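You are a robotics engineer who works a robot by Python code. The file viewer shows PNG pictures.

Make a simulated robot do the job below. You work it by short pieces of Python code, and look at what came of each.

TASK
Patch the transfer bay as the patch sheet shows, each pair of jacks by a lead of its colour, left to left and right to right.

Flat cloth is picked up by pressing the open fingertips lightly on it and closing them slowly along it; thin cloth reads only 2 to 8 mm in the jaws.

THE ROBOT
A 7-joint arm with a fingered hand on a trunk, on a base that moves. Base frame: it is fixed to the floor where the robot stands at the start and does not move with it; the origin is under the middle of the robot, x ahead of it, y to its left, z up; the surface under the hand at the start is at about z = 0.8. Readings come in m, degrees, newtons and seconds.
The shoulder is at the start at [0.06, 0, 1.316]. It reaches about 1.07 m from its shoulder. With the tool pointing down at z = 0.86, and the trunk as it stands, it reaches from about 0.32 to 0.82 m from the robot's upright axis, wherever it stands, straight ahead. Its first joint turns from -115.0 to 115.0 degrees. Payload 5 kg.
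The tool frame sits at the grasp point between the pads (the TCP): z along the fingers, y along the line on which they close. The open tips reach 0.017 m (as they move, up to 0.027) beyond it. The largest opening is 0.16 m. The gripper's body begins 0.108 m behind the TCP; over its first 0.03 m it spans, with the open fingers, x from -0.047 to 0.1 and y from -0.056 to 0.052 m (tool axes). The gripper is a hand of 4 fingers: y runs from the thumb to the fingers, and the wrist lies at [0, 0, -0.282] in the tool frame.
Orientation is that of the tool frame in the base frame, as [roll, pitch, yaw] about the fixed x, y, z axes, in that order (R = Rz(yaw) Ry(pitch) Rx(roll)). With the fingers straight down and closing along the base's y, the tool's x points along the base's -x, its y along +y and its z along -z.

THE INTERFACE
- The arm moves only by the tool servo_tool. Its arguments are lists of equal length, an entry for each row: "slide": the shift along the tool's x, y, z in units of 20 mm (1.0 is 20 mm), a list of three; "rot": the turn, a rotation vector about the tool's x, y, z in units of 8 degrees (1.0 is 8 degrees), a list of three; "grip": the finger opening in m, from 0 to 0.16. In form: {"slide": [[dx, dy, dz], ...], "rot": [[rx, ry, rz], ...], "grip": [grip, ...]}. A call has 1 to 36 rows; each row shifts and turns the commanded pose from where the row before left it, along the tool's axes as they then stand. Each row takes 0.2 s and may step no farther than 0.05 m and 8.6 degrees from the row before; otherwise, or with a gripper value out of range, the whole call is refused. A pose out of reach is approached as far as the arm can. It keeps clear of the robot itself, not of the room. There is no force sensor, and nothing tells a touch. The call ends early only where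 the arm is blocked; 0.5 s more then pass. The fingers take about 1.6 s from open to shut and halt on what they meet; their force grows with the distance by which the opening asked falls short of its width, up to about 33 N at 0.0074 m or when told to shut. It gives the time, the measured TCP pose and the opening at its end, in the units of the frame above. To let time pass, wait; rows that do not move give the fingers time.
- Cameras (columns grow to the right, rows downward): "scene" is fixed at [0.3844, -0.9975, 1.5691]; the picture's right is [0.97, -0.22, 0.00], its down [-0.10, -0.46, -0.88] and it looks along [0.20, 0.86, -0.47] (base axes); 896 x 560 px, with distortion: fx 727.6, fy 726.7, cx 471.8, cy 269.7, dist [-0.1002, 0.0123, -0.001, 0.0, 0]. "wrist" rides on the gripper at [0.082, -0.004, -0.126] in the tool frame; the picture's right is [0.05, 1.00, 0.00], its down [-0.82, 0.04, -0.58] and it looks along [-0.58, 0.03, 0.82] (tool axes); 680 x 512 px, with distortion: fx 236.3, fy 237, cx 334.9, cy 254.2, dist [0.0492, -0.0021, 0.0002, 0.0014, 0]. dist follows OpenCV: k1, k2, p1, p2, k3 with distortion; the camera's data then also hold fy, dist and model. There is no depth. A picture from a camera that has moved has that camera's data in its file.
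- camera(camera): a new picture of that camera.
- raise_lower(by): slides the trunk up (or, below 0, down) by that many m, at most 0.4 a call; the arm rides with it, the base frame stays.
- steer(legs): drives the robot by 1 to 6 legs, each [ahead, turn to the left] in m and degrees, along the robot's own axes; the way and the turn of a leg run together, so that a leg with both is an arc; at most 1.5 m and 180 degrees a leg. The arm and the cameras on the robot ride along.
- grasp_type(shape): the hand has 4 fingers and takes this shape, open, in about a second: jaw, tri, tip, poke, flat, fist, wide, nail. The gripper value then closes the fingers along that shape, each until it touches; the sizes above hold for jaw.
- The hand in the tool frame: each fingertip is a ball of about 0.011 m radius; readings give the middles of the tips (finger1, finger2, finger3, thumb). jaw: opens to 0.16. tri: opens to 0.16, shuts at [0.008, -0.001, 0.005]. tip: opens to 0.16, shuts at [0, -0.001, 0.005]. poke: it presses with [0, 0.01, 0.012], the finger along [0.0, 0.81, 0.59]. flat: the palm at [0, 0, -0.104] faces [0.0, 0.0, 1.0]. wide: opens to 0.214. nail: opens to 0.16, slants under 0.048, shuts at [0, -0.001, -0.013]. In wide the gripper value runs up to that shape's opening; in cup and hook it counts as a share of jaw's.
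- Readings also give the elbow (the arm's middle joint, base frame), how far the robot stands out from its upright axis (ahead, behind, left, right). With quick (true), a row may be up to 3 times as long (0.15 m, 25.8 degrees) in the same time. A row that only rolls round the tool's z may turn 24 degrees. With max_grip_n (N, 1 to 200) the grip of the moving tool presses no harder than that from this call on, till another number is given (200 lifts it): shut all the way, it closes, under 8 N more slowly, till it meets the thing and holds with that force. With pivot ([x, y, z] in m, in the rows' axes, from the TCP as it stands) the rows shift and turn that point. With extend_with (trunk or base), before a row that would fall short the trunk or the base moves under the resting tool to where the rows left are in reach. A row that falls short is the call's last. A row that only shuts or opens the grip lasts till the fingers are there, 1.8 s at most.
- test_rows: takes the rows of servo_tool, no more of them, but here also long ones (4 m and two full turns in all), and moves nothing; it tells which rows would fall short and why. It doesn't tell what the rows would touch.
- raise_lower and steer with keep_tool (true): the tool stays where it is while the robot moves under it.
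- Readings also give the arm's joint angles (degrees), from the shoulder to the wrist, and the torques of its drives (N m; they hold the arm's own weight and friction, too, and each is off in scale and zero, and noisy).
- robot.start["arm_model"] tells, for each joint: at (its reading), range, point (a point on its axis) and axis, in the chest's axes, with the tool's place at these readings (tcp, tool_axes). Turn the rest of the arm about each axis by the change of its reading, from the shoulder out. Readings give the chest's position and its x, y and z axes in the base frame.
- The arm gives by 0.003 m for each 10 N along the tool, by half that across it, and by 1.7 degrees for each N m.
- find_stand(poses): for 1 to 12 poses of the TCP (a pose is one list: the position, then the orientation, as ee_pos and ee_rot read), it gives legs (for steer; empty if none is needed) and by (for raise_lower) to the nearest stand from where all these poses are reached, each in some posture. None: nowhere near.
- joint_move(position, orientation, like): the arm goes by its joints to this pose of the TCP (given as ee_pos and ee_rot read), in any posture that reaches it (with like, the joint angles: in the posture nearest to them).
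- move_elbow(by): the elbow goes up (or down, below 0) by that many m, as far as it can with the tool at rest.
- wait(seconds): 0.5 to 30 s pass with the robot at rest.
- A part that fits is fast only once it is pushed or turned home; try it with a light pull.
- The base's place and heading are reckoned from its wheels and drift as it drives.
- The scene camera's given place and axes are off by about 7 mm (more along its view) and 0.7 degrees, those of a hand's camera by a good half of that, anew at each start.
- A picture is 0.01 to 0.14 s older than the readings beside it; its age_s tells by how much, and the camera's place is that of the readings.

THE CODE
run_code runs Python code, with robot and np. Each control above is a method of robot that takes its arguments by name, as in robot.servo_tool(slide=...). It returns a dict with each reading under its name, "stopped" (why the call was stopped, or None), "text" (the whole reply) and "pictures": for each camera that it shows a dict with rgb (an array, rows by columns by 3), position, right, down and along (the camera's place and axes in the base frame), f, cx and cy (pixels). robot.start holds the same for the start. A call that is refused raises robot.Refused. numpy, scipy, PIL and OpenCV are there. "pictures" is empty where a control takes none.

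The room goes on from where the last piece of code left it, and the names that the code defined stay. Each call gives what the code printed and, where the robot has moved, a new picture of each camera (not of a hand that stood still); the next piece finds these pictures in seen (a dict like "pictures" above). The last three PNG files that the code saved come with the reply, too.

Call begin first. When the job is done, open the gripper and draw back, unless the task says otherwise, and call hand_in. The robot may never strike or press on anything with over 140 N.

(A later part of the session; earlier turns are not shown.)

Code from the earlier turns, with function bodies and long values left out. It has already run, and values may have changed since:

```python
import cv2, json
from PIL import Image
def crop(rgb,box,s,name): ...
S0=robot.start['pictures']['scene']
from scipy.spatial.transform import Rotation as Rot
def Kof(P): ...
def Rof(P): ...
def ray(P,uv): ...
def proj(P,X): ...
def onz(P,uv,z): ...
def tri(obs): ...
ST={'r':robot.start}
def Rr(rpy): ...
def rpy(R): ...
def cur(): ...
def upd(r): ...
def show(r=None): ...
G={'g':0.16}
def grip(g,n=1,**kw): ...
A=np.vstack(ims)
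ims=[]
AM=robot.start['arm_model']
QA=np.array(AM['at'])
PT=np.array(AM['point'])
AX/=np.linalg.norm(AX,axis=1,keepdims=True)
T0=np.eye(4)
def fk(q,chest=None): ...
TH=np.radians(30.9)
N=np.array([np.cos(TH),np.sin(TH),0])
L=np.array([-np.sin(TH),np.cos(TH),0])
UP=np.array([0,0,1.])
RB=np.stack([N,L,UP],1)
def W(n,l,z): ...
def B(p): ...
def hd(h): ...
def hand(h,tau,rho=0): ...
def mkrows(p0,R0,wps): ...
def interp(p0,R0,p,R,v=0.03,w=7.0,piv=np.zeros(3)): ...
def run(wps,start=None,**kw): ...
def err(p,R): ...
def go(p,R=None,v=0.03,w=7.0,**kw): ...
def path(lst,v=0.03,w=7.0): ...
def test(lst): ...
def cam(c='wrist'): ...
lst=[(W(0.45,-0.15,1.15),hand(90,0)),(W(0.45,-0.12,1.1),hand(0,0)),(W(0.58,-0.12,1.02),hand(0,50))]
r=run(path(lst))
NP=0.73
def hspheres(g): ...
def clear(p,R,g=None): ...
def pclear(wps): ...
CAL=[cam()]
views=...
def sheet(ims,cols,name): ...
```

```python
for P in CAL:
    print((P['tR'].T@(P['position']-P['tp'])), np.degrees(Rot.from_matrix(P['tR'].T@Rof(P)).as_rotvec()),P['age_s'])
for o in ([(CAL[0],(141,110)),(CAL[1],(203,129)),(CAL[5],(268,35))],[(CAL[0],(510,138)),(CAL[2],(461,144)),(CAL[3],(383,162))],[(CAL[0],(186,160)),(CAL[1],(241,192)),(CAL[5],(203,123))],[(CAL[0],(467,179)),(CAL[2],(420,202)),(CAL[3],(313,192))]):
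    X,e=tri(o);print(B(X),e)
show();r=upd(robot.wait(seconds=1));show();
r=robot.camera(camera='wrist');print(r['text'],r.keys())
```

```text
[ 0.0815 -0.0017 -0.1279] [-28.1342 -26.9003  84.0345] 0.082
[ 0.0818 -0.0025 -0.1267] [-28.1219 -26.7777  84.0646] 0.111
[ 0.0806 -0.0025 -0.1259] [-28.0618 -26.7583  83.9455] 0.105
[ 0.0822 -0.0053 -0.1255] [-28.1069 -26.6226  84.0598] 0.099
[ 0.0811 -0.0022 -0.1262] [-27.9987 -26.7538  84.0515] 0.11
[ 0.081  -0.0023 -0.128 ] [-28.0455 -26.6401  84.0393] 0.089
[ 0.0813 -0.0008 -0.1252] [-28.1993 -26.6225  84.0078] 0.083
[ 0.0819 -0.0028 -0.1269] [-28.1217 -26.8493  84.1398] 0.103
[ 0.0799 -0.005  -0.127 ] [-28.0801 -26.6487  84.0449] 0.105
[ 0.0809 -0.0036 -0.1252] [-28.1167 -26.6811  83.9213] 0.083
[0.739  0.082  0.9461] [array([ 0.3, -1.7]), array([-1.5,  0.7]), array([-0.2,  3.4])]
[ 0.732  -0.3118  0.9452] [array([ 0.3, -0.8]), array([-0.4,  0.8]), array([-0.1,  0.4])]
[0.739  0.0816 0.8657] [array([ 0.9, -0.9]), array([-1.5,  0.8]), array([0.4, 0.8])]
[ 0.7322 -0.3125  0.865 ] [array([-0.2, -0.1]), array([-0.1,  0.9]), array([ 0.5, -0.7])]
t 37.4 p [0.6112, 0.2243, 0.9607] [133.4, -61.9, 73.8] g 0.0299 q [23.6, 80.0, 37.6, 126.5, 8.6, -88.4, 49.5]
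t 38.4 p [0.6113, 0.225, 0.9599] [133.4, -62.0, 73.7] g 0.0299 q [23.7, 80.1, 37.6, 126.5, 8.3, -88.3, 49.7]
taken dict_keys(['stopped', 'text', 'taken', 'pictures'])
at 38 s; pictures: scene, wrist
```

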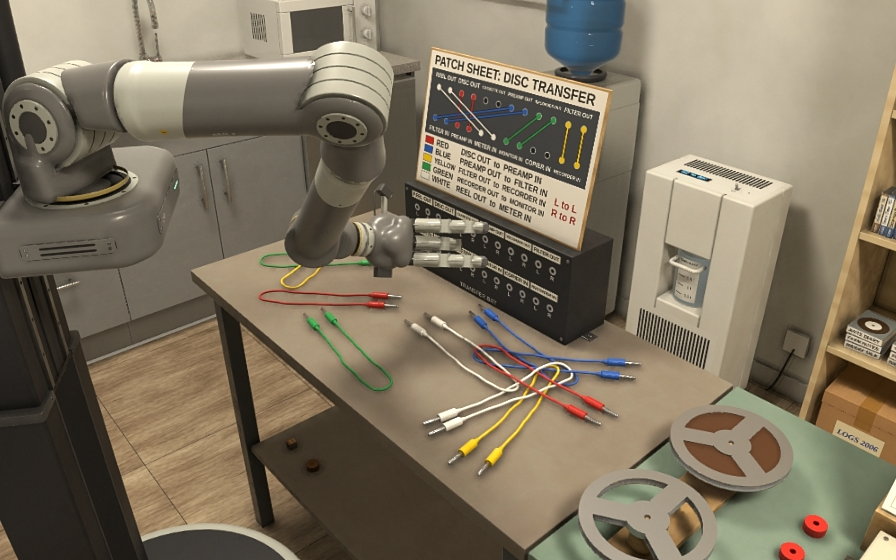

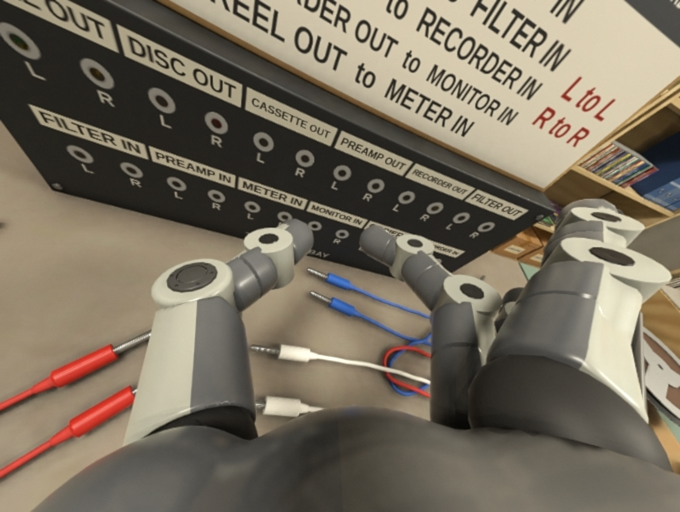

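```python
TH=np.radians(29.9);N=np.array([np.cos(TH),np.sin(TH),0]);L=np.array([-np.sin(TH),np.cos(TH),0]);RB=np.stack([N,L,UP],1)
def settle(t=0.8): return upd(robot.wait(seconds=t))
CAL=[cam()]
views=[(0.63,-0.22,0.97,25,55,0),(0.63,-0.10,1.0,0,50,-25),(0.62,-0.08,0.95,-30,50,0),(0.65,-0.02,0.95,0,55,0),(0.66,0.02,0.93,0,45,45),(0.67,-0.10,0.90,0,45,45),(0.67,-0.25,0.90,0,45,40),(0.67,-0.25,0.96,0,40,30),(0.65,-0.2,0.95,0,55,0),(0.55,-0.1,0.98,0,30,0),(0.56,-0.1,1.08,0,55,0)]
cmd=cur()
for v in views:
    p,R=W(*v[:3]),hand(*v[3:]);wps=path([(p,R)]);t=test([(p,R)]);c=pclear(wps)
    if not t.startswith('every') or c[0]<0.02: print('skip',v,c,t);continue
    run(wps,start=cmd);cmd=(p,R);e0=err(p,R)[0];settle();e1=err(p,R);settle();CAL.append(cam());print(v,e0,*e1,*err(p,R),ST['r']['joint angles'])
for P in CAL:
    print((P['tR'].T@(P['position']-P['tp'])), np.degrees(Rot.from_matrix(P['tR'].T@Rof(P)).as_rotvec()),P['age_s'])
print(ST['r']['text'])
```

```text
(0.63, -0.22, 0.97, 25, 55, 0) [-0.6123 -0.43   -0.4   ] [-0.7123 -0.03   -0.3   ] [-0.0657 -0.094   0.1362] [-0.7123 -0.03   -0.3   ] [-0.0657 -0.094   0.1362] [44.7, 68.0, 41.7, 111.7, -82.2, -19.1, 98.9]
(0.63, -0.1, 1.0, 0, 50, -25) [ 3.5063 -0.0576 -2.9   ] [ 3.5063 -0.0576 -3.    ] [-0.1124 -0.0372  0.0221] [ 3.5063 -0.0576 -3.    ] [-0.1124 -0.0372  0.0221] [32.8, 61.2, 42.4, 126.1, -19.2, -32.2, 89.7]
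(0.62, -0.08, 0.95, -30, 50, 0) [ 0.045  -0.2107 -1.8   ] [ 0.445   0.0893 -1.8   ] [-0.064  -0.2001  0.2233] [ 0.445   0.0893 -1.8   ] [-0.064  -0.2001  0.2233] [-7.9, 59.8, 30.7, 125.3, 60.5, -77.0, 85.9]
(0.65, -0.02, 0.95, 0, 55, 0) [ 1.6474 -0.9791 -1.9   ] [ 1.3474 -0.8791 -1.8   ] [-0.0491 -0.1439  0.1361] [ 1.3474 -0.7791 -1.8   ] [-0.0491 -0.1439  0.1361] [-3.1, 61.3, 27.1, 126.6, 22.6, -68.4, 80.0]
(0.66, 0.02, 0.93, 0, 45, 45) [ 1.1179 -0.2398 -1.7   ] [ 1.1179  0.1602 -1.5   ] [-0.1503 -0.0877  0.2535] [ 1.2179  0.1602 -1.5   ] [-0.1503 -0.0877  0.2535] [-36.8, 66.2, 19.2, 109.6, 80.3, -84.2, 43.2]
(0.67, -0.1, 0.9, 0, 45, 45) [ 2.9304 -0.9971  0.6   ] [ 3.2304 -1.2971  0.6   ] [-0.1503 -0.0877  0.2535] [ 3.2304 -1.2971  0.6   ] [-0.1503 -0.0877  0.2535] [-26.6, 67.9, 12.7, 111.3, 63.7, -78.6, 46.3]
(0.67, -0.25, 0.9, 0, 45, 40) [-0.0428  3.0374  0.1   ] [ 0.7572  2.2374 -0.1   ] [ 0.0443 -0.1371  0.0021] [ 0.7572  2.2374 -0.1   ] [ 0.0443 -0.1371  0.0021] [-10.7, 65.7, 7.3, 111.5, 39.2, -66.4, 49.6]
(0.67, -0.25, 0.96, 0, 40, 30) [-0.1428  2.5374  0.2   ] [-0.1428  2.5374  0.1   ] [0.1116 0.0241 0.0978] [-0.2428  2.5374  0.1   ] [ 0.1911 -0.0363  0.2978] [-7.3, 52.5, 9.3, 115.8, 36.1, -45.8, 44.5]
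(0.65, -0.2, 0.95, 0, 55, 0) [ 1.7196  0.1623 -0.5   ] [ 1.6196  0.2623 -0.8   ] [ 0.0996  0.0569 -0.1362] [ 1.6196  0.3623 -0.8   ] [ 0.0995  0.057  -0.0362] [23.7, 62.3, 29.3, 120.7, -6.2, -48.6, 73.1]
(0.55, -0.1, 0.98, 0, 30, 0) [ 1.958  -2.1786 -2.5   ] [ 2.958  -2.1786 -1.6   ] [-0.0753 -0.3894 -0.1507] [ 2.958  -2.1786 -1.6   ] [-0.0753 -0.3894 -0.1507] [3.4, 39.2, 22.9, 134.2, 20.0, -24.3, 62.9]
skip (0.56, -0.1, 1.08, 0, 55, 0) (np.float64(0.1539), 's1/bay') would fall short: row 1 (row 1: joint 4 at its end (1 is at the shoulder); short by 0.006 m and 1.0 degrees; the last pose is in reach with the trunk moved by 0.05 m; with extend_with the robot looks for a place from which the rows are in reach)
fingertips at the last pose, as now bent (base frame): [[0.6, 0.09, 1.113], [0.551, 0.174, 1.077], [0.57, 0.072, 1.064], [0.522, 0.22, 1.079]]
[ 0.0807 -0.0017 -0.1274] [-28.1246 -26.9327  84.1099] 0.113
[ 0.0816 -0.0032 -0.1265] [-28.1893 -26.7016  84.0941] 0.084
[ 0.0826 -0.0035 -0.1264] [-28.1056 -26.8607  83.9745] 0.108
[ 0.0811 -0.0023 -0.1255] [-28.0763 -26.6227  84.1176] 0.097
[ 0.0801 -0.0034 -0.1262] [-28.024  -26.7093  84.0237] 0.104
[ 0.0815 -0.0022 -0.1266] [-28.1    -26.7012  84.1476] 0.11
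[ 0.0809 -0.0032 -0.1268] [-28.1184 -26.7088  84.1229] 0.083
[ 0.081  -0.0024 -0.125 ] [-28.2559 -26.679   84.0643] 0.089
[ 0.081  -0.0046 -0.1265] [-28.3091 -26.6904  84.102 ] 0.081
[ 0.0804 -0.0028 -0.1267] [-27.9891 -26.6859  83.9603] 0.104
[ 0.081  -0.0032 -0.1253] [-27.9066 -26.7893  83.8761] 0.095
time: 69.5
ee_pos: [0.5296, 0.1853, 0.9784]
ee_rot: [179.7, -30.3, 29.9]
grip_width: 0.0299
shape: tip
fingertips: [[0.0301, 0.1239, -0.0151], [-0.0002, 0.0259, 0.0061], [-0.0301, 0.1247, -0.0155], [0.0, -0.0284, 0.0044]]
joint angles: [3.4, 39.2, 22.9, 134.2, 20.0, -24.3, 62.9]
joint torques: [1.42, -19.65, 2.49, -5.65, -0.28, -0.84, -0.28]
elbow: [0.334, -0.0028, 1.5908]
trunk travel left (down, up): [-0.925, 0.065]
robot x, y, heading: [0.0019, 0.003, 0.1]
stands out: [0.624, 0.302, 0.345, 0.345]
chest position: [-0.0005, -0.0008, 1.3155]
chest axes: [[1.0, 0.0, -0.0001], [0.0, 1.0, -0.0001], [0.0001, 0.0001, 1.0]]
at 69 s; pictures: scene, wrist
```

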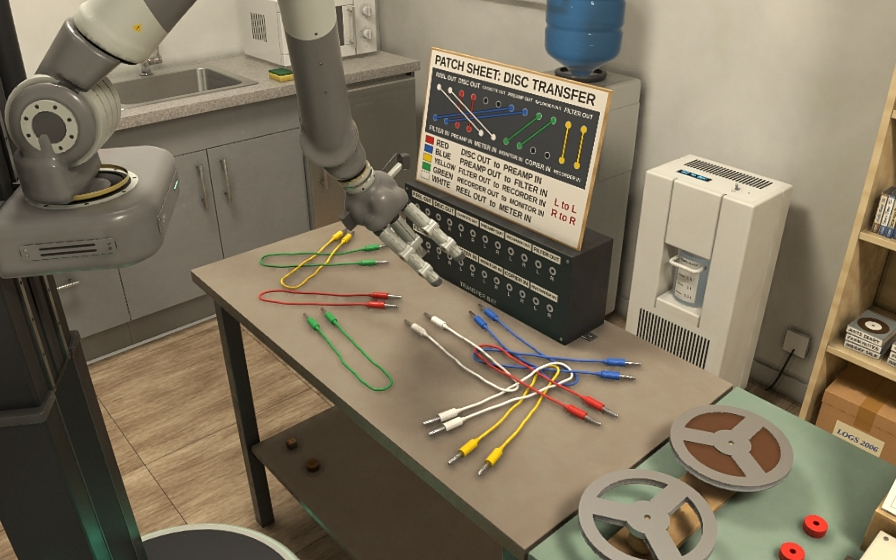

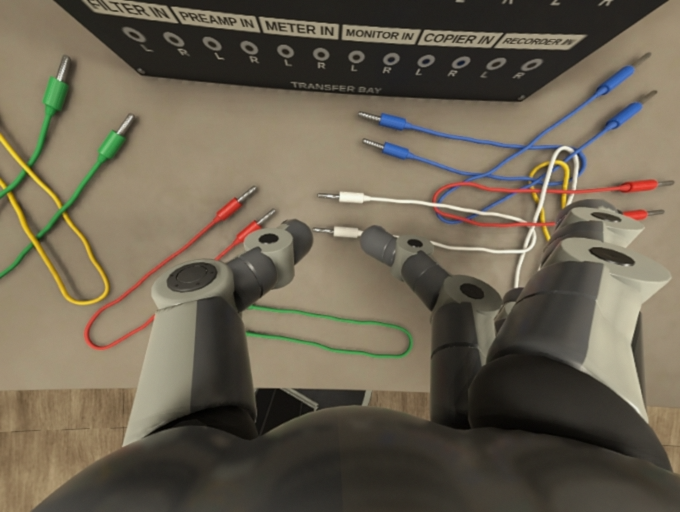

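```python
from scipy.optimize import least_squares
from scipy.ndimage import map_coordinates,gaussian_filter
CALcmd=[None]+[(W(*v[:3]),hand(*v[3:])) for v in views[:10]]
CMD={'p':cmd[0].copy(),'R':cmd[1].copy()}
x0=np.array([0.739,0.082]);o=Rot.from_euler('z',30.9,degrees=True).apply([0.739,0.082,0.946]);print(B(o))
JG={'n':B(o)[0],'l':B(o)[1],'zt':0.946,'zb':0.8655,'pitch':0.0358}
def jack(row,c): return W(JG['n'],JG['l']-JG['pitch']*(c-1),JG['zt'] if row=='T' else JG['zb'])
def rect(P,C,ax,ay,hw,hh,res):
    xs=np.arange(-hw,hw+res/2,res);ys=np.arange(-hh,hh+res/2,res);X,Y=np.meshgrid(xs,ys)
    pts=C+X[...,None]*ax+Y[...,None]*ay
    c=(pts.reshape(-1,3)-P['position'])@Rof(P);z=np.maximum(c[:,2],1e-4);x=c[:,0]/z;y=c[:,1]/z;k=P['dist'];r2=np.minimum(x*x+y*y,9)
    f=1+k[0]*r2+k[1]*r2*r2;xd=x*f+2*k[2]*x*y+k[3]*(r2+2*x*x);yd=y*f+k[2]*(r2+2*y*y)+2*k[3]*x*y
    u=(P['f']*xd+P['cx']).reshape(X.shape).astype(np.float32);v=(P['fy']*yd+P['cy']).reshape(X.shape).astype(np.float32)
    return cv2.remap(P['rgb'],u,v,cv2.INTER_CUBIC)
Cc=(jack('T',1)+jack('B',12))/2
sheet([rect(P,Cc,-L,-UP,0.24,0.09,0.0004) for P in (CAL[0],CAL[4],CAL[6],S0)],1,'a.png')
```

```text
[0.7375 0.0949 0.946 ]
at 69 s; pictures: a.png
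```

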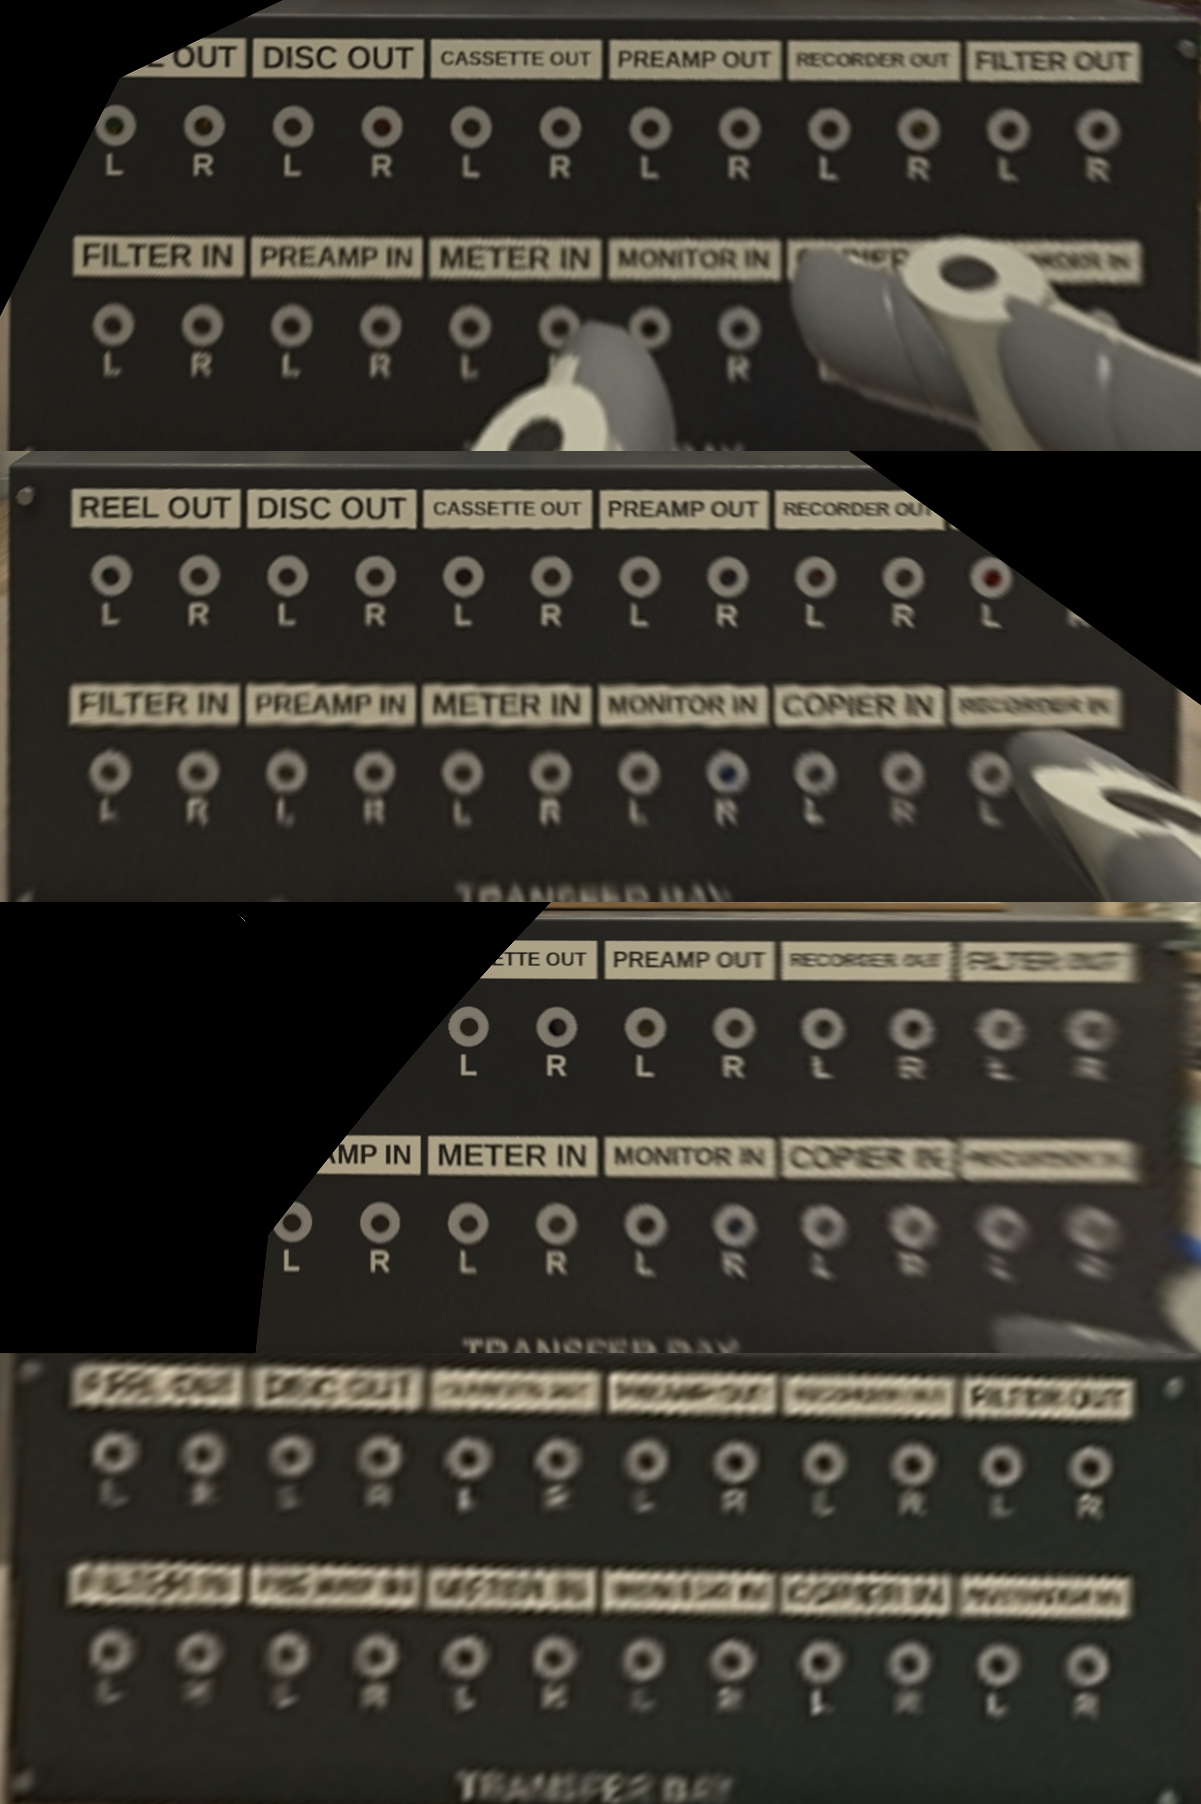

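```python
RES=0.0004
yy,xx=np.mgrid[-25:26,-25:26]*RES;rr=np.hypot(xx,yy)
TPL=gaussian_filter(((rr<0.0082)&(rr>0.0037)).astype(np.float32),2.0)
JK=[(r,c) for r in 'TB' for c in range(1,13)]
def rings(P,sr=0.007,thr=0.8):
    out={};h,w=P['rgb'].shape[:2]
    for k in JK:
        C=jack(*k)
        if (C-P['position'])@P['along']<0.02: continue
        cc=(C-P['position'])@Rof(P)
        if np.hypot(cc[0],cc[1])/cc[2]>1.75: continue
        uv=proj(P,[C+0.01*a for a in (L,-L,UP,-UP)])
        if uv.min()<1 or uv[:,0].max()>w-2 or uv[:,1].max()>h-2: continue
        m=int(round(sr/RES));im=rect(P,C,-L,-UP,(25+m)*RES,(25+m)*RES,RES).astype(np.float32).min(2)
        s=cv2.matchTemplate(im,TPL,cv2.TM_CCOEFF_NORMED);iy,ix=np.unravel_index(s.argmax(),s.shape)
        if s.max()<thr or min(iy,ix)==0 or max(iy,ix)>=s.shape[0]-1: continue
        dx=0.5*(s[iy,ix-1]-s[iy,ix+1])/(s[iy,ix-1]-2*s[iy,ix]+s[iy,ix+1]);dy=0.5*(s[iy-1,ix]-s[iy+1,ix])/(s[iy-1,ix]-2*s[iy,ix]+s[iy+1,ix])
        out[k]=proj(P,C-L*(ix+dx-m)*RES-UP*(iy+dy-m)*RES)[0]
    return out
DET=[rings(P) for P in CAL];print([len(d) for d in DET])
def setpose(P,pos,Rc):
    Q=dict(P);Q['position']=np.array(pos);Q['right'],Q['down'],Q['along']=Rc.T;return Q
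HE0p=np.mean([P['tR'].T@(P['position']-P['tp']) for P in CAL],0);HE0R=Rot.from_matrix([P['tR'].T@Rof(P) for P in CAL]).mean().as_matrix()
def grid(g,keys):
    th=g[3];n=np.array([np.cos(th),np.sin(th),0]);l=np.array([-np.sin(th),np.cos(th),0])
    return np.array([g[:3]-l*g[4]*(c-1)-(UP*g[5] if r=='B' else 0) for r,c in keys])
def tool_of(i,mode):
    P=CAL[i]
    if mode=='cmd': return CALcmd[i]
    if mode=='ee': return P['tp'],P['tR']
    R=Rof(P)@HE0R.T;return P['position']-R@HE0p,R
def fit(mode):
    idx=range(1,11)
    def res(x):
        out=[];hp=HE0p+x[6:9];hR=HE0R@Rot.from_rotvec(x[9:12]).as_matrix()
        for j,i in enumerate(idx):
            p,R=tool_of(i,mode);d=x[12+6*j:18+6*j];p=p+d[:3];R=Rot.from_rotvec(d[3:]).as_matrix()@R
            Q=setpose(CAL[i],p+R@hp,R@hR);ks=list(DET[i]);out.append(((proj(Q,grid(x,ks))-np.array([DET[i][k] for k in ks]))/0.15).ravel())
            out.append(d[:3]/0.0007);out.append(d[3:]/0.002)
        out.append(x[6:9]/0.004);out.append(x[9:12]/0.007)
        return np.concatenate(out)
    x=np.r_[jack('T',1),TH,0.0358,0.08,np.zeros(6+60)]
    s=least_squares(res,x,x_scale=0.001,loss='soft_l1');x=s.x
    cov=np.linalg.inv(s.jac.T@s.jac);D=x[12:].reshape(-1,6)
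    print(mode,'cost',round(s.cost,1),'T1',x[:3],'th',np.degrees(x[3]),x[4:6],'he',x[6:9]*1000,np.degrees(x[9:12]),'\n  sd',np.sqrt(np.diag(cov))[:12]*1000,'\n  pose rms mm',D[:,:3].std(0)*1000,np.degrees(D[:,3:].std(0)),'n',len(s.fun))
    return x
XF={m:fit(m) for m in('cmd','ee','cam')}
print(np.mean([CAL[i]['tp']-CALcmd[i][0] for i in range(1,11)],0),np.mean([tool_of(i,'cam')[0]-CALcmd[i][0] for i in range(1,11)],0))
```

```text
[17, 24, 23, 22, 21, 18, 17, 8, 12, 21, 12]
cmd cost 47.4 T1 [0.5909 0.4537 0.948 ] th 29.50533601755513 [0.0364 0.0808] he [ 1.7204 -2.1261 -5.7157] [0.1629 0.349  0.2165] 
  sd [1.1417 1.1984 0.8671 1.7261 0.1103 0.2493 0.9798 0.9024 1.1263 1.0866 0.8093 1.6865] 
  pose rms mm [1.1086 0.9654 0.9627] [0.0736 0.0895 0.0832] n 422
ee cost 30.2 T1 [0.5931 0.4525 0.9452] th 29.64622576698891 [0.036 0.08 ] he [ 0.8788 -2.684  -2.2029] [0.0871 0.2554 0.1948] 
  sd [1.0203 0.9344 0.6156 1.5439 0.0907 0.2064 0.8072 0.6324 0.9708 0.9332 0.8205 1.5103] 
  pose rms mm [0.4231 0.3553 0.4281] [0.0682 0.0446 0.0862] n 422
cam cost 31.8 T1 [0.5921 0.4521 0.9452] th 29.65122553494765 [0.036 0.08 ] he [ 0.2584 -2.698  -3.0006] [0.0795 0.2445 0.1931] 
  sd [1.0655 0.978  0.6748 1.5344 0.1118 0.2525 0.8264 0.7282 1.1335 0.9224 0.7553 1.4911] 
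  pose rms mm [0.6476 0.4531 0.6964] [0.0443 0.0443 0.0351] n 422
[ 0.0014  0.0001 -0.001 ] [ 0.0015  0.0002 -0.001 ]
at 69 s; pictures: none, as the robot has not moved
```

```python
def tool_avg(P):
    R2=Rof(P)@HE0R.T;p2=P['position']-R2@HE0p
    return 0.6*P['tp']+0.4*p2,Rot.from_matrix([P['tR'],R2]).mean(weights=[0.3,0.7]).as_matrix()
_to=tool_of
def tool_of(i,mode): return tool_avg(CAL[i]) if mode=='avg' else _to(i,mode)
_grid=grid
def grid(g,keys): g=np.array(g[:6]);g[4]=0.036;g[5]=0.08;return _grid(g,keys)
try: x=fit('avg')
except np.linalg.LinAlgError:
    def grid(g,keys): g=np.array(g[:6]);g[4]=0.036+(g[4]-0.036)*1;return _grid(g,keys)
    x=fit('avg')
HEp=HE0p+x[6:9];HER=HE0R@Rot.from_rotvec(x[9:12]).as_matrix()
TH=x[3];N=np.array([np.cos(TH),np.sin(TH),0]);L=np.array([-np.sin(TH),np.cos(TH),0]);RB=np.stack([N,L,UP],1)
b=B(x[:3]);JG=dict(n=b[0],l=b[1],zt=b[2],zb=b[2]-0.08,pitch=0.036);NP=JG['n'];print(JG,HEp)
CMD['p']=CMD['p']+np.array([0.0014,0.0001,-0.001])
def cmd(): return CMD['p'].copy(),CMD['R'].copy()
def path(lst,v=0.03,w=7.0,piv=np.zeros(3)):
    p0,R0=cmd();out=[]
    for p,R in lst:
        out+=interp(p0,R0,np.array(p,float),R,v,w,piv);p0,R0=np.array(p,float),R
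    return out
class Stop(Exception): pass
def run(wps,**kw):
    p0,R0=cmd();sl,ro=mkrows(p0,R0,wps)
    for i in range(0,len(sl),36):
        r=upd(robot.servo_tool(slide=sl[i:i+36],rot=ro[i:i+36],grip=[G['g']]*len(sl[i:i+36]),**kw))
        if r.get('stopped'):
            CMD['p'],CMD['R']=cur();print(r['text']);raise Stop(r['stopped'])
        p,R=wps[min(i+35,len(wps)-1)];CMD['p'],CMD['R']=p.copy(),R.copy()
        e=err(p,R)
        if np.linalg.norm(e[0])>12 or np.linalg.norm(e[1])>4:
            print('BIG ERROR',e,r['text']);raise Stop('big error')
    return r
def go(p,R=None,v=0.03,w=7.0,**kw): return run(path([(p,CMD['R'] if R is None else R)],v,w),**kw)
def safe(lst,v=0.03,w=7.0,m=0.01):
    wps=path(lst,v,w);t=test(lst);c=pclear(wps)
    if not t.startswith('every') or c[0]<m: raise Stop(str(c)+t)
    return run(wps)
def wcam(wait=0.6):
    if wait: settle(wait)
    P=cam();p,R=tool_avg(P);Q=setpose(P,p+R@HEp,R@HER);Q['tp'],Q['tR']=p,R;return Q
grip(0.12)
SV=[]
for v in [(0.50,0.2,0.95,0,25),(0.47,0.05,0.95,0,25),(0.47,-0.15,0.95,0,25),(0.47,-0.35,0.95,0,25),(0.40,-0.45,0.95,0,20),(0.60,-0.45,0.95,0,25)]:
    try: safe([(W(*v[:3]),hand(*v[3:]))])
    except Stop as e: print(v,e);continue
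    SV.append(wcam());print(v,*err(*cmd()),ST['r']['joint angles'])
sheet([P['rgb'][:400] for P in SV],2,'a.png')
```

```text
avg cost 27.1 T1 [0.5927 0.4523 0.9453] th 29.654682702063003 [0.036 0.08 ] he [ 0.6811 -2.6349 -2.5763] [0.0817 0.2468 0.1877] 
  sd [1.0062 0.9453 0.6225 1.4726 0.0951 0.2159 0.7927 0.6721 0.9917 0.8999 0.7604 1.4482] 
  pose rms mm [0.418  0.3131 0.4469] [0.0454 0.0415 0.0274] n 422
{'n': np.float64(0.7388861477197377), 'l': np.float64(0.09983296116180934), 'zt': np.float64(0.9453286199400709), 'zb': np.float64(0.8653286199400709), 'pitch': 0.036} [ 0.0818 -0.0056 -0.1288]
(0.5, 0.2, 0.95, 0, 25) [-2.5573 -0.9904 -0.9   ] [ 0.1283 -0.0419  0.1877] [-46.0, 43.1, 20.1, 127.8, 73.2, -32.6, 59.5]
(0.47, 0.05, 0.95, 0, 25) [-0.0023  0.2062 -1.4   ] [-0.0291 -0.1318  0.103 ] [-22.6, 40.6, 21.8, 142.2, 43.2, -36.2, 72.1]
(0.47, -0.15, 0.95, 0, 25) [-1.5566 -0.8891 -0.4   ] [ 0.0495 -0.0869  0.0453] [12.0, 40.1, 19.5, 140.2, 7.7, -24.2, 65.5]
(0.47, -0.35, 0.95, 0, 25) [-1.6109 -0.1845  2.4   ] [ 0.0992 -0.1737  0.1453] [43.0, 47.1, 28.5, 121.4, -18.3, 0.1, 53.0]
(0.4, -0.45, 0.95, 0, 20) [-0.2564 -2.5482  0.6   ] [0.2944 0.0526 0.1482] [57.4, 51.2, 32.8, 112.1, -29.8, 17.2, 43.0]
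(0.6, -0.45, 0.95, 0, 25) [ 0.239  -1.6025  0.2   ] [ 0.1281 -0.0424 -0.2123] [36.3, 60.4, 30.5, 89.4, -25.3, 22.1, 49.0]
at 85 s; pictures: scene, wrist, a.png
```

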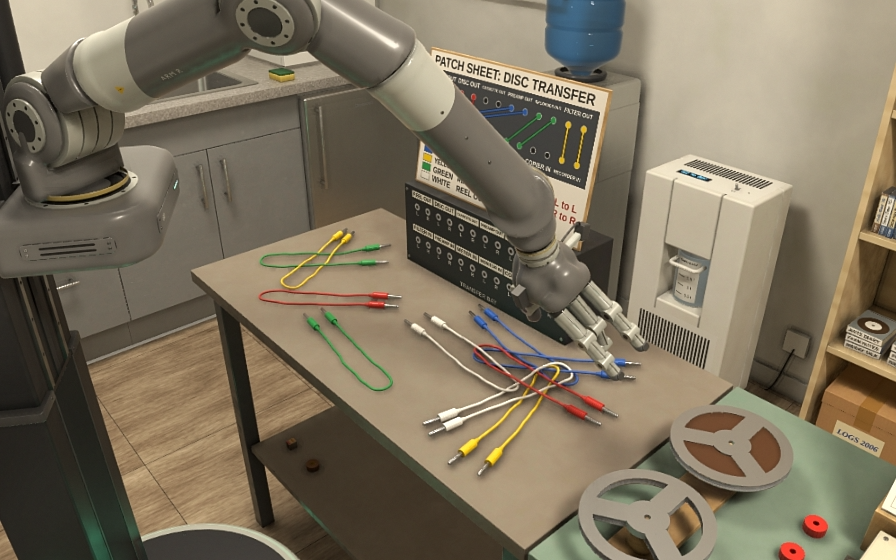

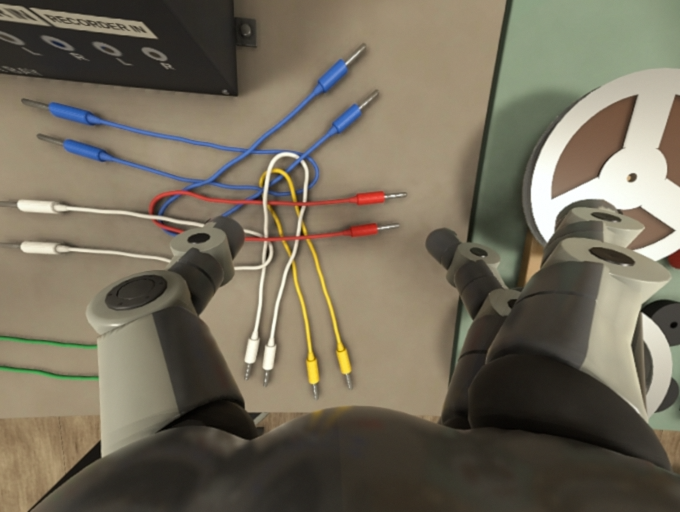

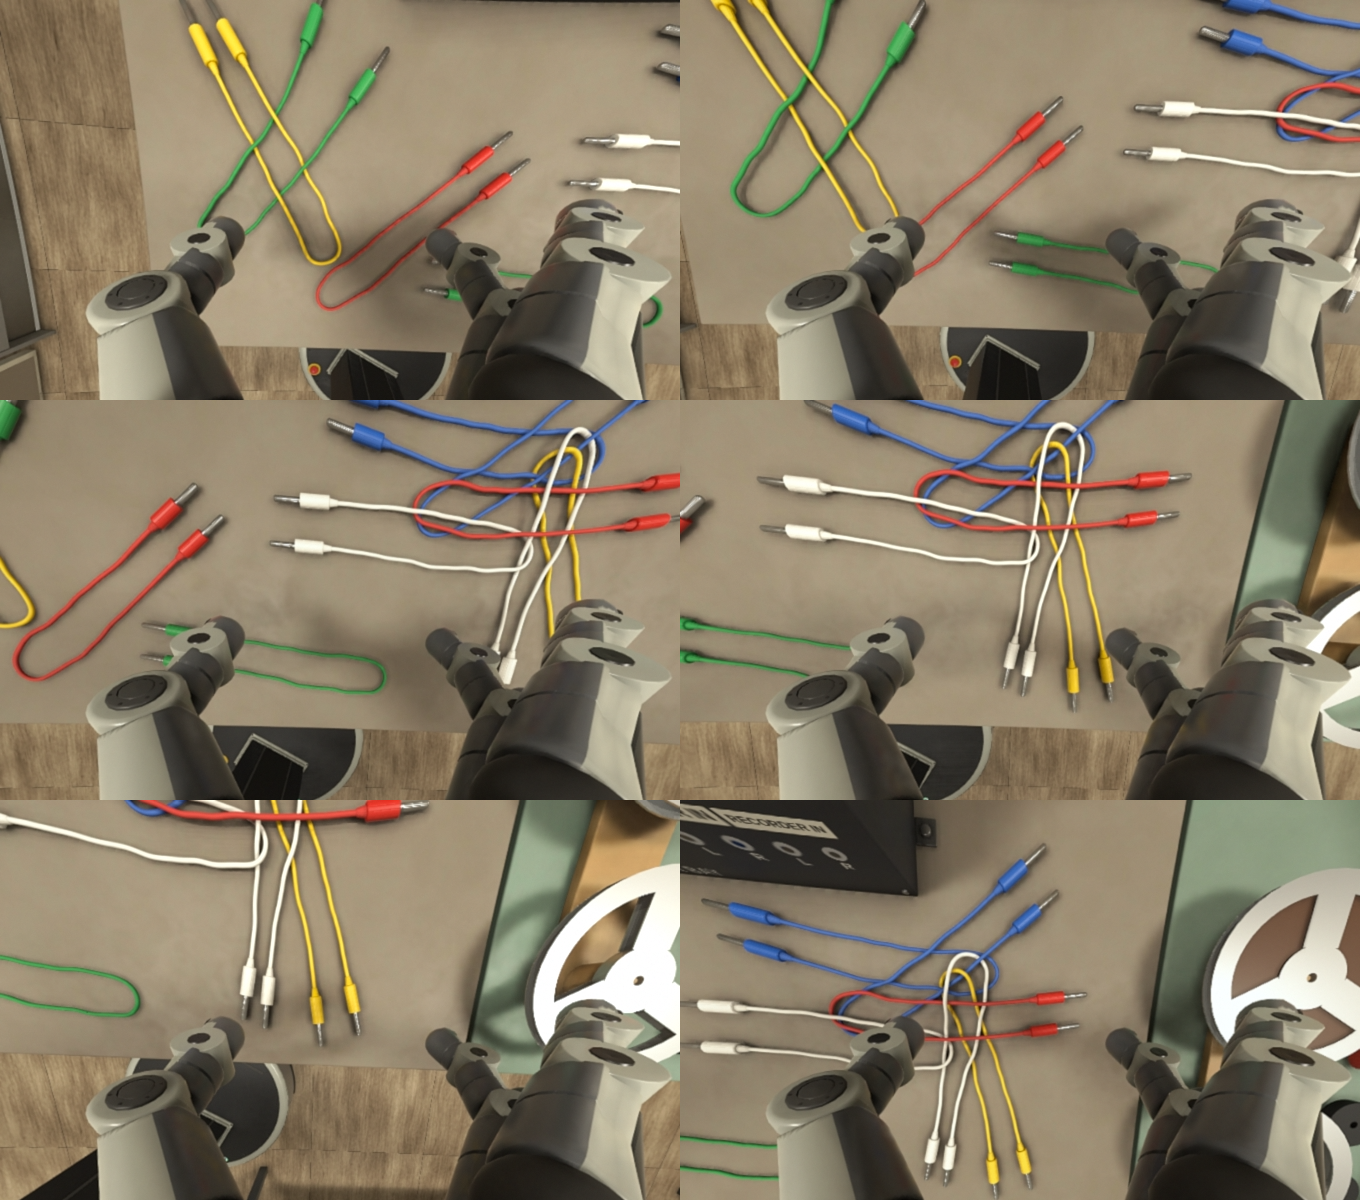

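```python
for o in ([(SV[0],(512,131)),(SV[1],(381,97)),(SV[2],(196,84))],[(SV[0],(529,159)),(SV[1],(402,127)),(SV[2],(223,116))],[(SV[1],(456,108)),(SV[2],(273,98)),(SV[3],(78,78))],[(SV[3],(511,76)),(SV[5],(407,195))],[(SV[3],(394,311)),(SV[4],(320,247)),(SV[5],(316,399))]):
    X,e=tri(o);print(B(X),e)
def ortho(P,n0,n1,l0,l1,z=0.807,res=0.001,step=0.05,gridon=True):
    im=rect(P,W((n0+n1)/2,(l0+l1)/2,z),-L,-N,(l1-l0)/2,(n1-n0)/2,res).copy()
    if gridon:
        for n in np.arange(np.ceil(n0/step-1e-6)*step,n1,step):
            y=int(round((n1-n)/res));cv2.putText(im,'%.2f'%n,(0,y+4),0,0.4,(0,255,255),1)
            for l in np.arange(np.ceil(l0/step-1e-6)*step,l1,step):
                x=int(round((l1-l)/res));cv2.drawMarker(im,(x,y),(0,255,255),cv2.MARKER_CROSS,5,1)
        for l in np.arange(np.ceil(l0/step-1e-6)*step,l1,step):
            x=int(round((l1-l)/res));cv2.putText(im,'%.2f'%l,(x-16,im.shape[0]-4),0,0.4,(0,255,255),1)
    return im
sheet([ortho(SV[3],0.45,0.7,-0.58,-0.15,res=0.0004),ortho(SV[5],0.45,0.7,-0.58,-0.15,res=0.0004)],1,'a.png')
Image.fromarray(ortho(SV[1],0.46,0.60,-0.16,0.04,res=0.0002,step=0.01)).save('b.png')
Image.fromarray(ortho(S0,0.3,0.9,-0.65,0.47,res=0.0008)).save('c.png')
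```

```text
[0.6151 0.0024 0.8077] [array([-0.3, -0. ]), array([0.3, 0.6]), array([-0.4, -0.6])]
[ 0.5866 -0.0239  0.8071] [array([ 0.2, -0.2]), array([-0.2,  0.4]), array([-0. , -0.3])]
[ 0.6078 -0.0804  0.8095] [array([-0.5, -0.5]), array([ 1.1, -0.9]), array([-0.4,  1.4])]
[ 0.6425 -0.54    0.8057] [array([0.4, 0.3]), array([-0.4, -0.3])]
[ 0.3616 -0.4368  0.8072] [array([0. , 0.7]), array([ 0.2, -0.4]), array([-0.2, -0.3])]
at 85 s; pictures: a.png, b.png, c.png
```

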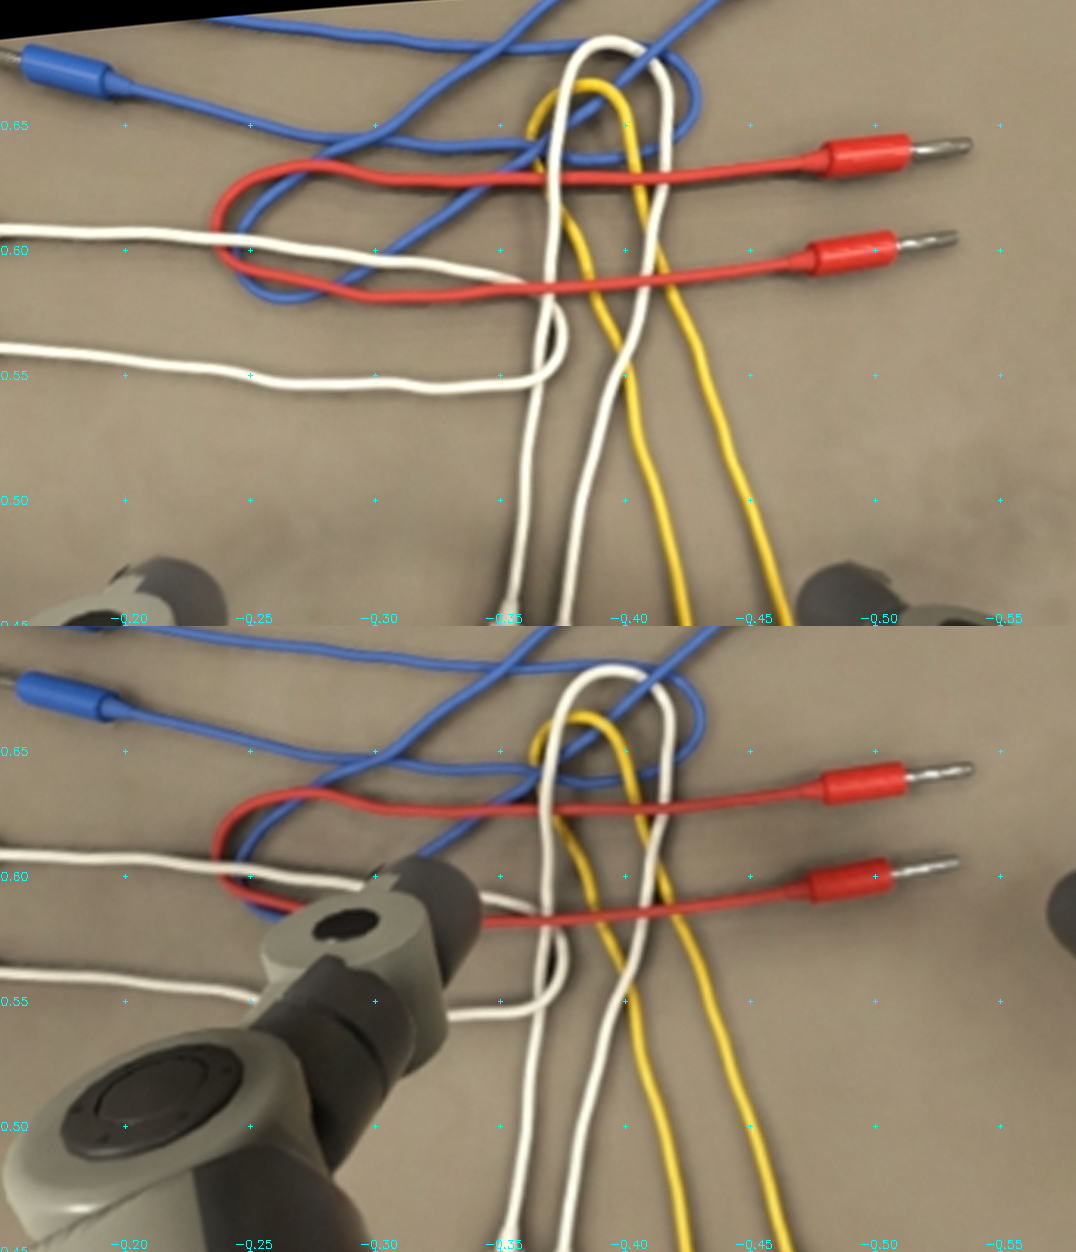

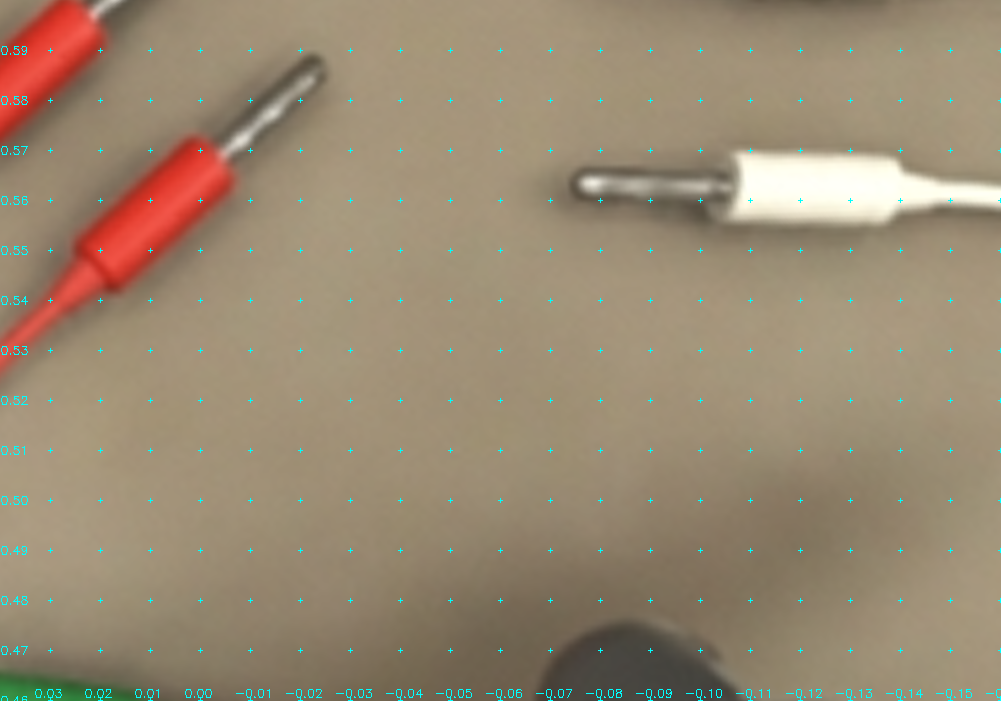

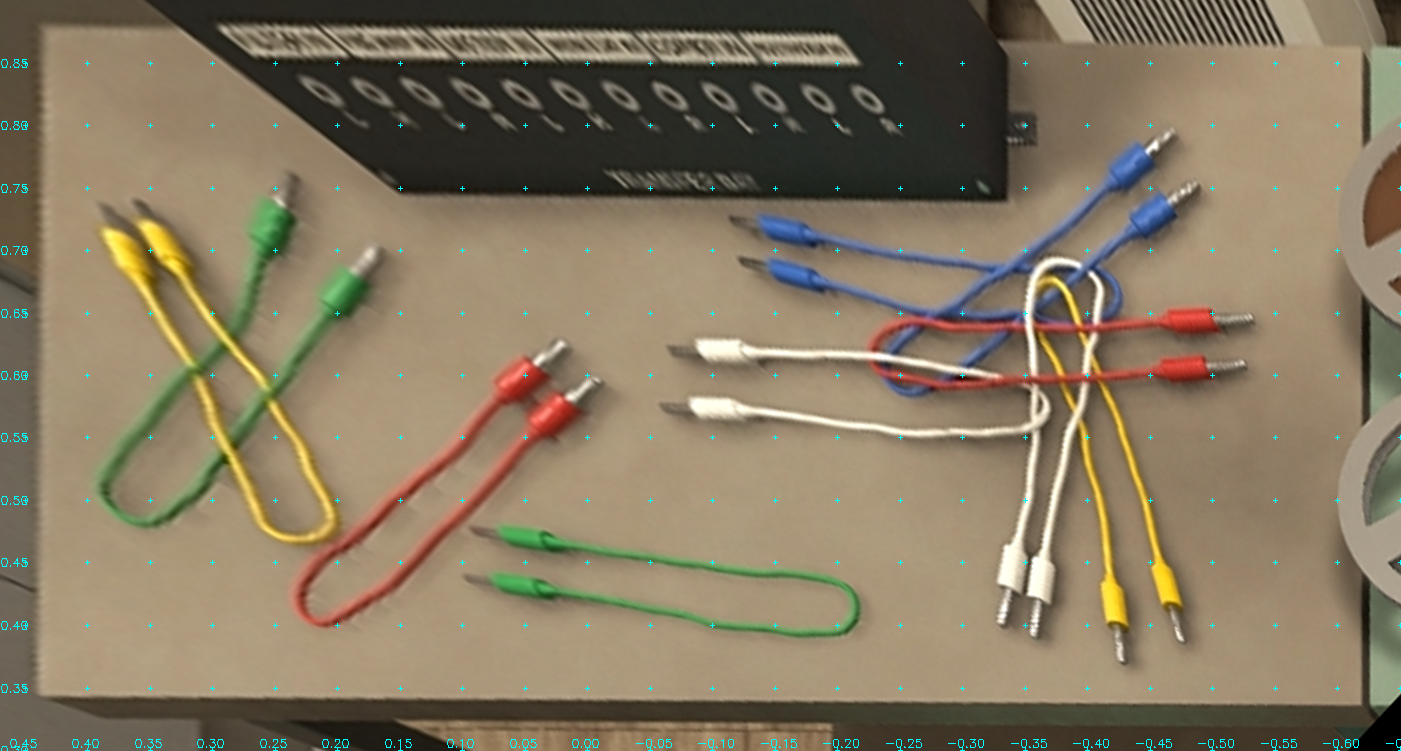

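```python
def savelib(): pass
dS=rings(S0,sr=0.012,thr=0.7);print(len(dS))
extra=[((0.6151,0.0024,0.8065),(401.0,296.3)),((0.5866,-0.0239,0.8065),(398.3,306.0)),((0.6078,-0.0804,0.8065),(424.3,313.0)),((0.6425,-0.54,0.8065),(618.3,416)),((0.3616,-0.4368,0.8065),(447.7,464))]
def resS(x):
    Q=setpose(S0,S0['position']+x[:3],Rot.from_rotvec(x[3:]).as_matrix()@Rof(S0))
    a=(proj(Q,[jack(*k) for k in dS])-np.array(list(dS.values())))/0.2
    b=(proj(Q,[W(*p) for p,u in extra])-np.array([u for p,u in extra]))/0.7
    return np.r_[a.ravel(),b.ravel(),x[:3]/0.01,x[3:]/0.012]
s=least_squares(resS,np.zeros(6),x_scale=0.001);print(s.x,np.round(s.fun[:48]*0.2,2).std(),s.fun[48:58]*0.7)
SCp=S0['position']+s.x[:3];SCR=Rot.from_rotvec(s.x[3:]).as_matrix()@Rof(S0)
def scam():
    P=cam('scene');return setpose(P,SCp,SCR)
S0c=setpose(S0,SCp,SCR)
Image.fromarray(ortho(S0c,0.36,0.52,-0.05,0.15,res=0.0003,step=0.02)).save('a.png')
Image.fromarray(ortho(SV[1],0.36,0.52,-0.05,0.15,res=0.0003,step=0.02)).save('b.png')
```

```text
24
[-0.0109 -0.0058  0.0059 -0.0082 -0.0104 -0.0012] 0.02699022456783608 [ 0.313   0.6201 -0.1369  0.4347 -0.5688  0.7162 -0.372  -0.1131 -0.186  -0.2322]
at 85 s; pictures: a.png, b.png
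```

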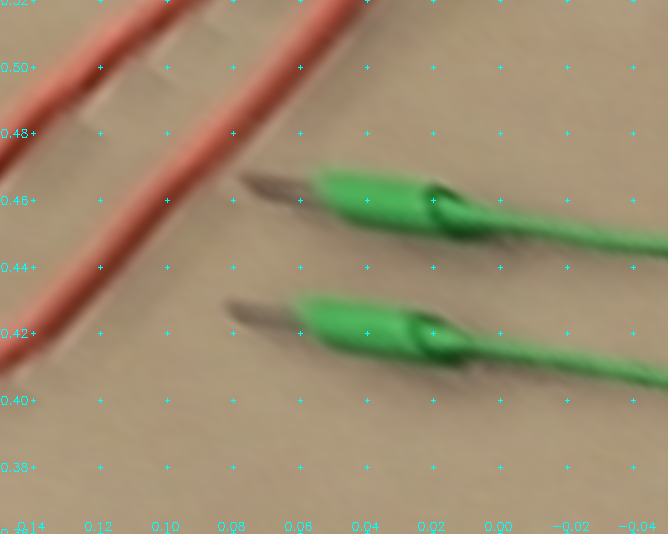

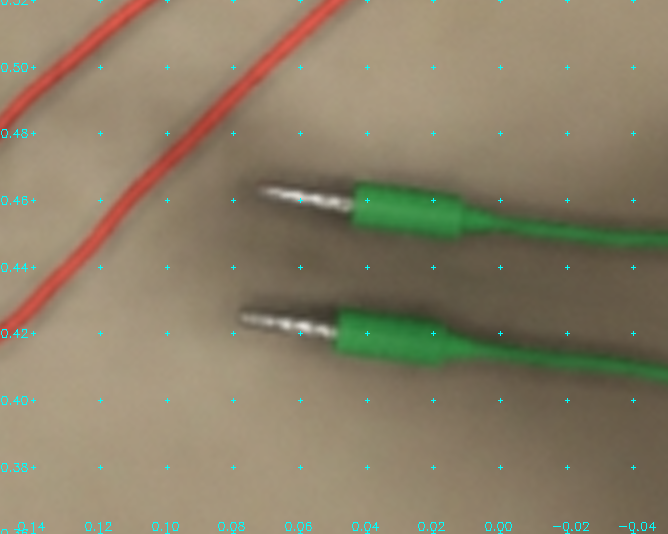

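```python
C0=np.array([0,-0.001,0.0045])
def gp(Cw,R): return np.array(Cw)-R@C0,R
def tips(): return np.array(ST['r']['fingertips'])
grip(0.03)
F=W(0.4587,0.044,0.8065);h=81
R=hand(h,40,4);Cw=F-hd(h)*0.021;Cw[2]=0.811
safe([(W(0.5,-0.2,1.0),hand(30,25)),gp(Cw+UP*0.12,R),gp(Cw+UP*0.035,R)],m=0.01)
for g in (0.026,0.022,0.018,0.014,0.01,0.005,0.02):
    grip(g);settle(0.6);t=tips();print(g,ST['r']['grip_width'],t[1],t[3],t[1,1]-t[3,1]-0.022)
P=wcam();show()
def drawplug(im,P,F,a,s=1,off=(0,0),col=(0,255,255)):
    d=F-P['position'];e=np.cross(a,d);e/=np.linalg.norm(e)
    for pts in ([F+a*0.027+e*0.0032,F+e*0.0032],[F+a*0.027-e*0.0032,F-e*0.0032],[F+e*0.0065,F-a*0.032+e*0.0065,F-a*0.032-e*0.0065,F-e*0.0065,F+e*0.0065],[F+a*0.027+e*0.0032,F+a*0.03,F+a*0.027-e*0.0032]):
        uv=(proj(P,pts)-off+0.5)*s-0.5;cv2.polylines(im,[np.round(uv*16).astype(np.int32)],False,col,1,cv2.LINE_AA,4)
def zoom(P,X,hw,hh,s):
    c=np.round(proj(P,X)[0]).astype(int);x0,y0=c[0]-hw,c[1]-hh
    pad=cv2.copyMakeBorder(P['rgb'],300,300,300,300,cv2.BORDER_CONSTANT)
    return cv2.resize(pad[y0+300:y0+300+2*hh,x0+300:x0+300+2*hw],None,fx=s,fy=s,interpolation=cv2.INTER_CUBIC),np.array([x0,y0])
im,off=zoom(P,F,100,80,5);drawplug(im,P,F,hd(h),5,off);Image.fromarray(im).save('a.png')
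```

```text
0.026 0.0264 [-0.0005  0.0239  0.0057] [ 0.0001 -0.026   0.0042] 0.0279
0.022 0.0214 [0.0003 0.0219 0.006 ] [-0.0003 -0.0239  0.0042] 0.0238
0.018 0.0189 [-0.0004  0.02    0.0063] [-0.0001 -0.0218  0.004 ] 0.019800000000000005
0.014 0.0145 [0.0001 0.0177 0.0059] [-0.0002 -0.0199  0.004 ] 0.015600000000000003
0.01 0.0106 [-0.0003  0.015   0.0065] [ 0.0001 -0.0183  0.0038] 0.011299999999999998
0.005 0.0055 [0.0003 0.0138 0.0062] [-0.0003 -0.0143  0.004 ] 0.006100000000000001
0.02 0.021 [0.     0.0209 0.0067] [-0.0003 -0.023   0.0038] 0.021899999999999996
t 103.4 p [0.3855, 0.2427, 0.849] [174.8, -40.2, 114.1] g 0.021 q [35.9, 80.9, 43.5, 120.2, -51.5, 15.5, 6.0]
at 103 s; pictures: scene, wrist, a.png
```

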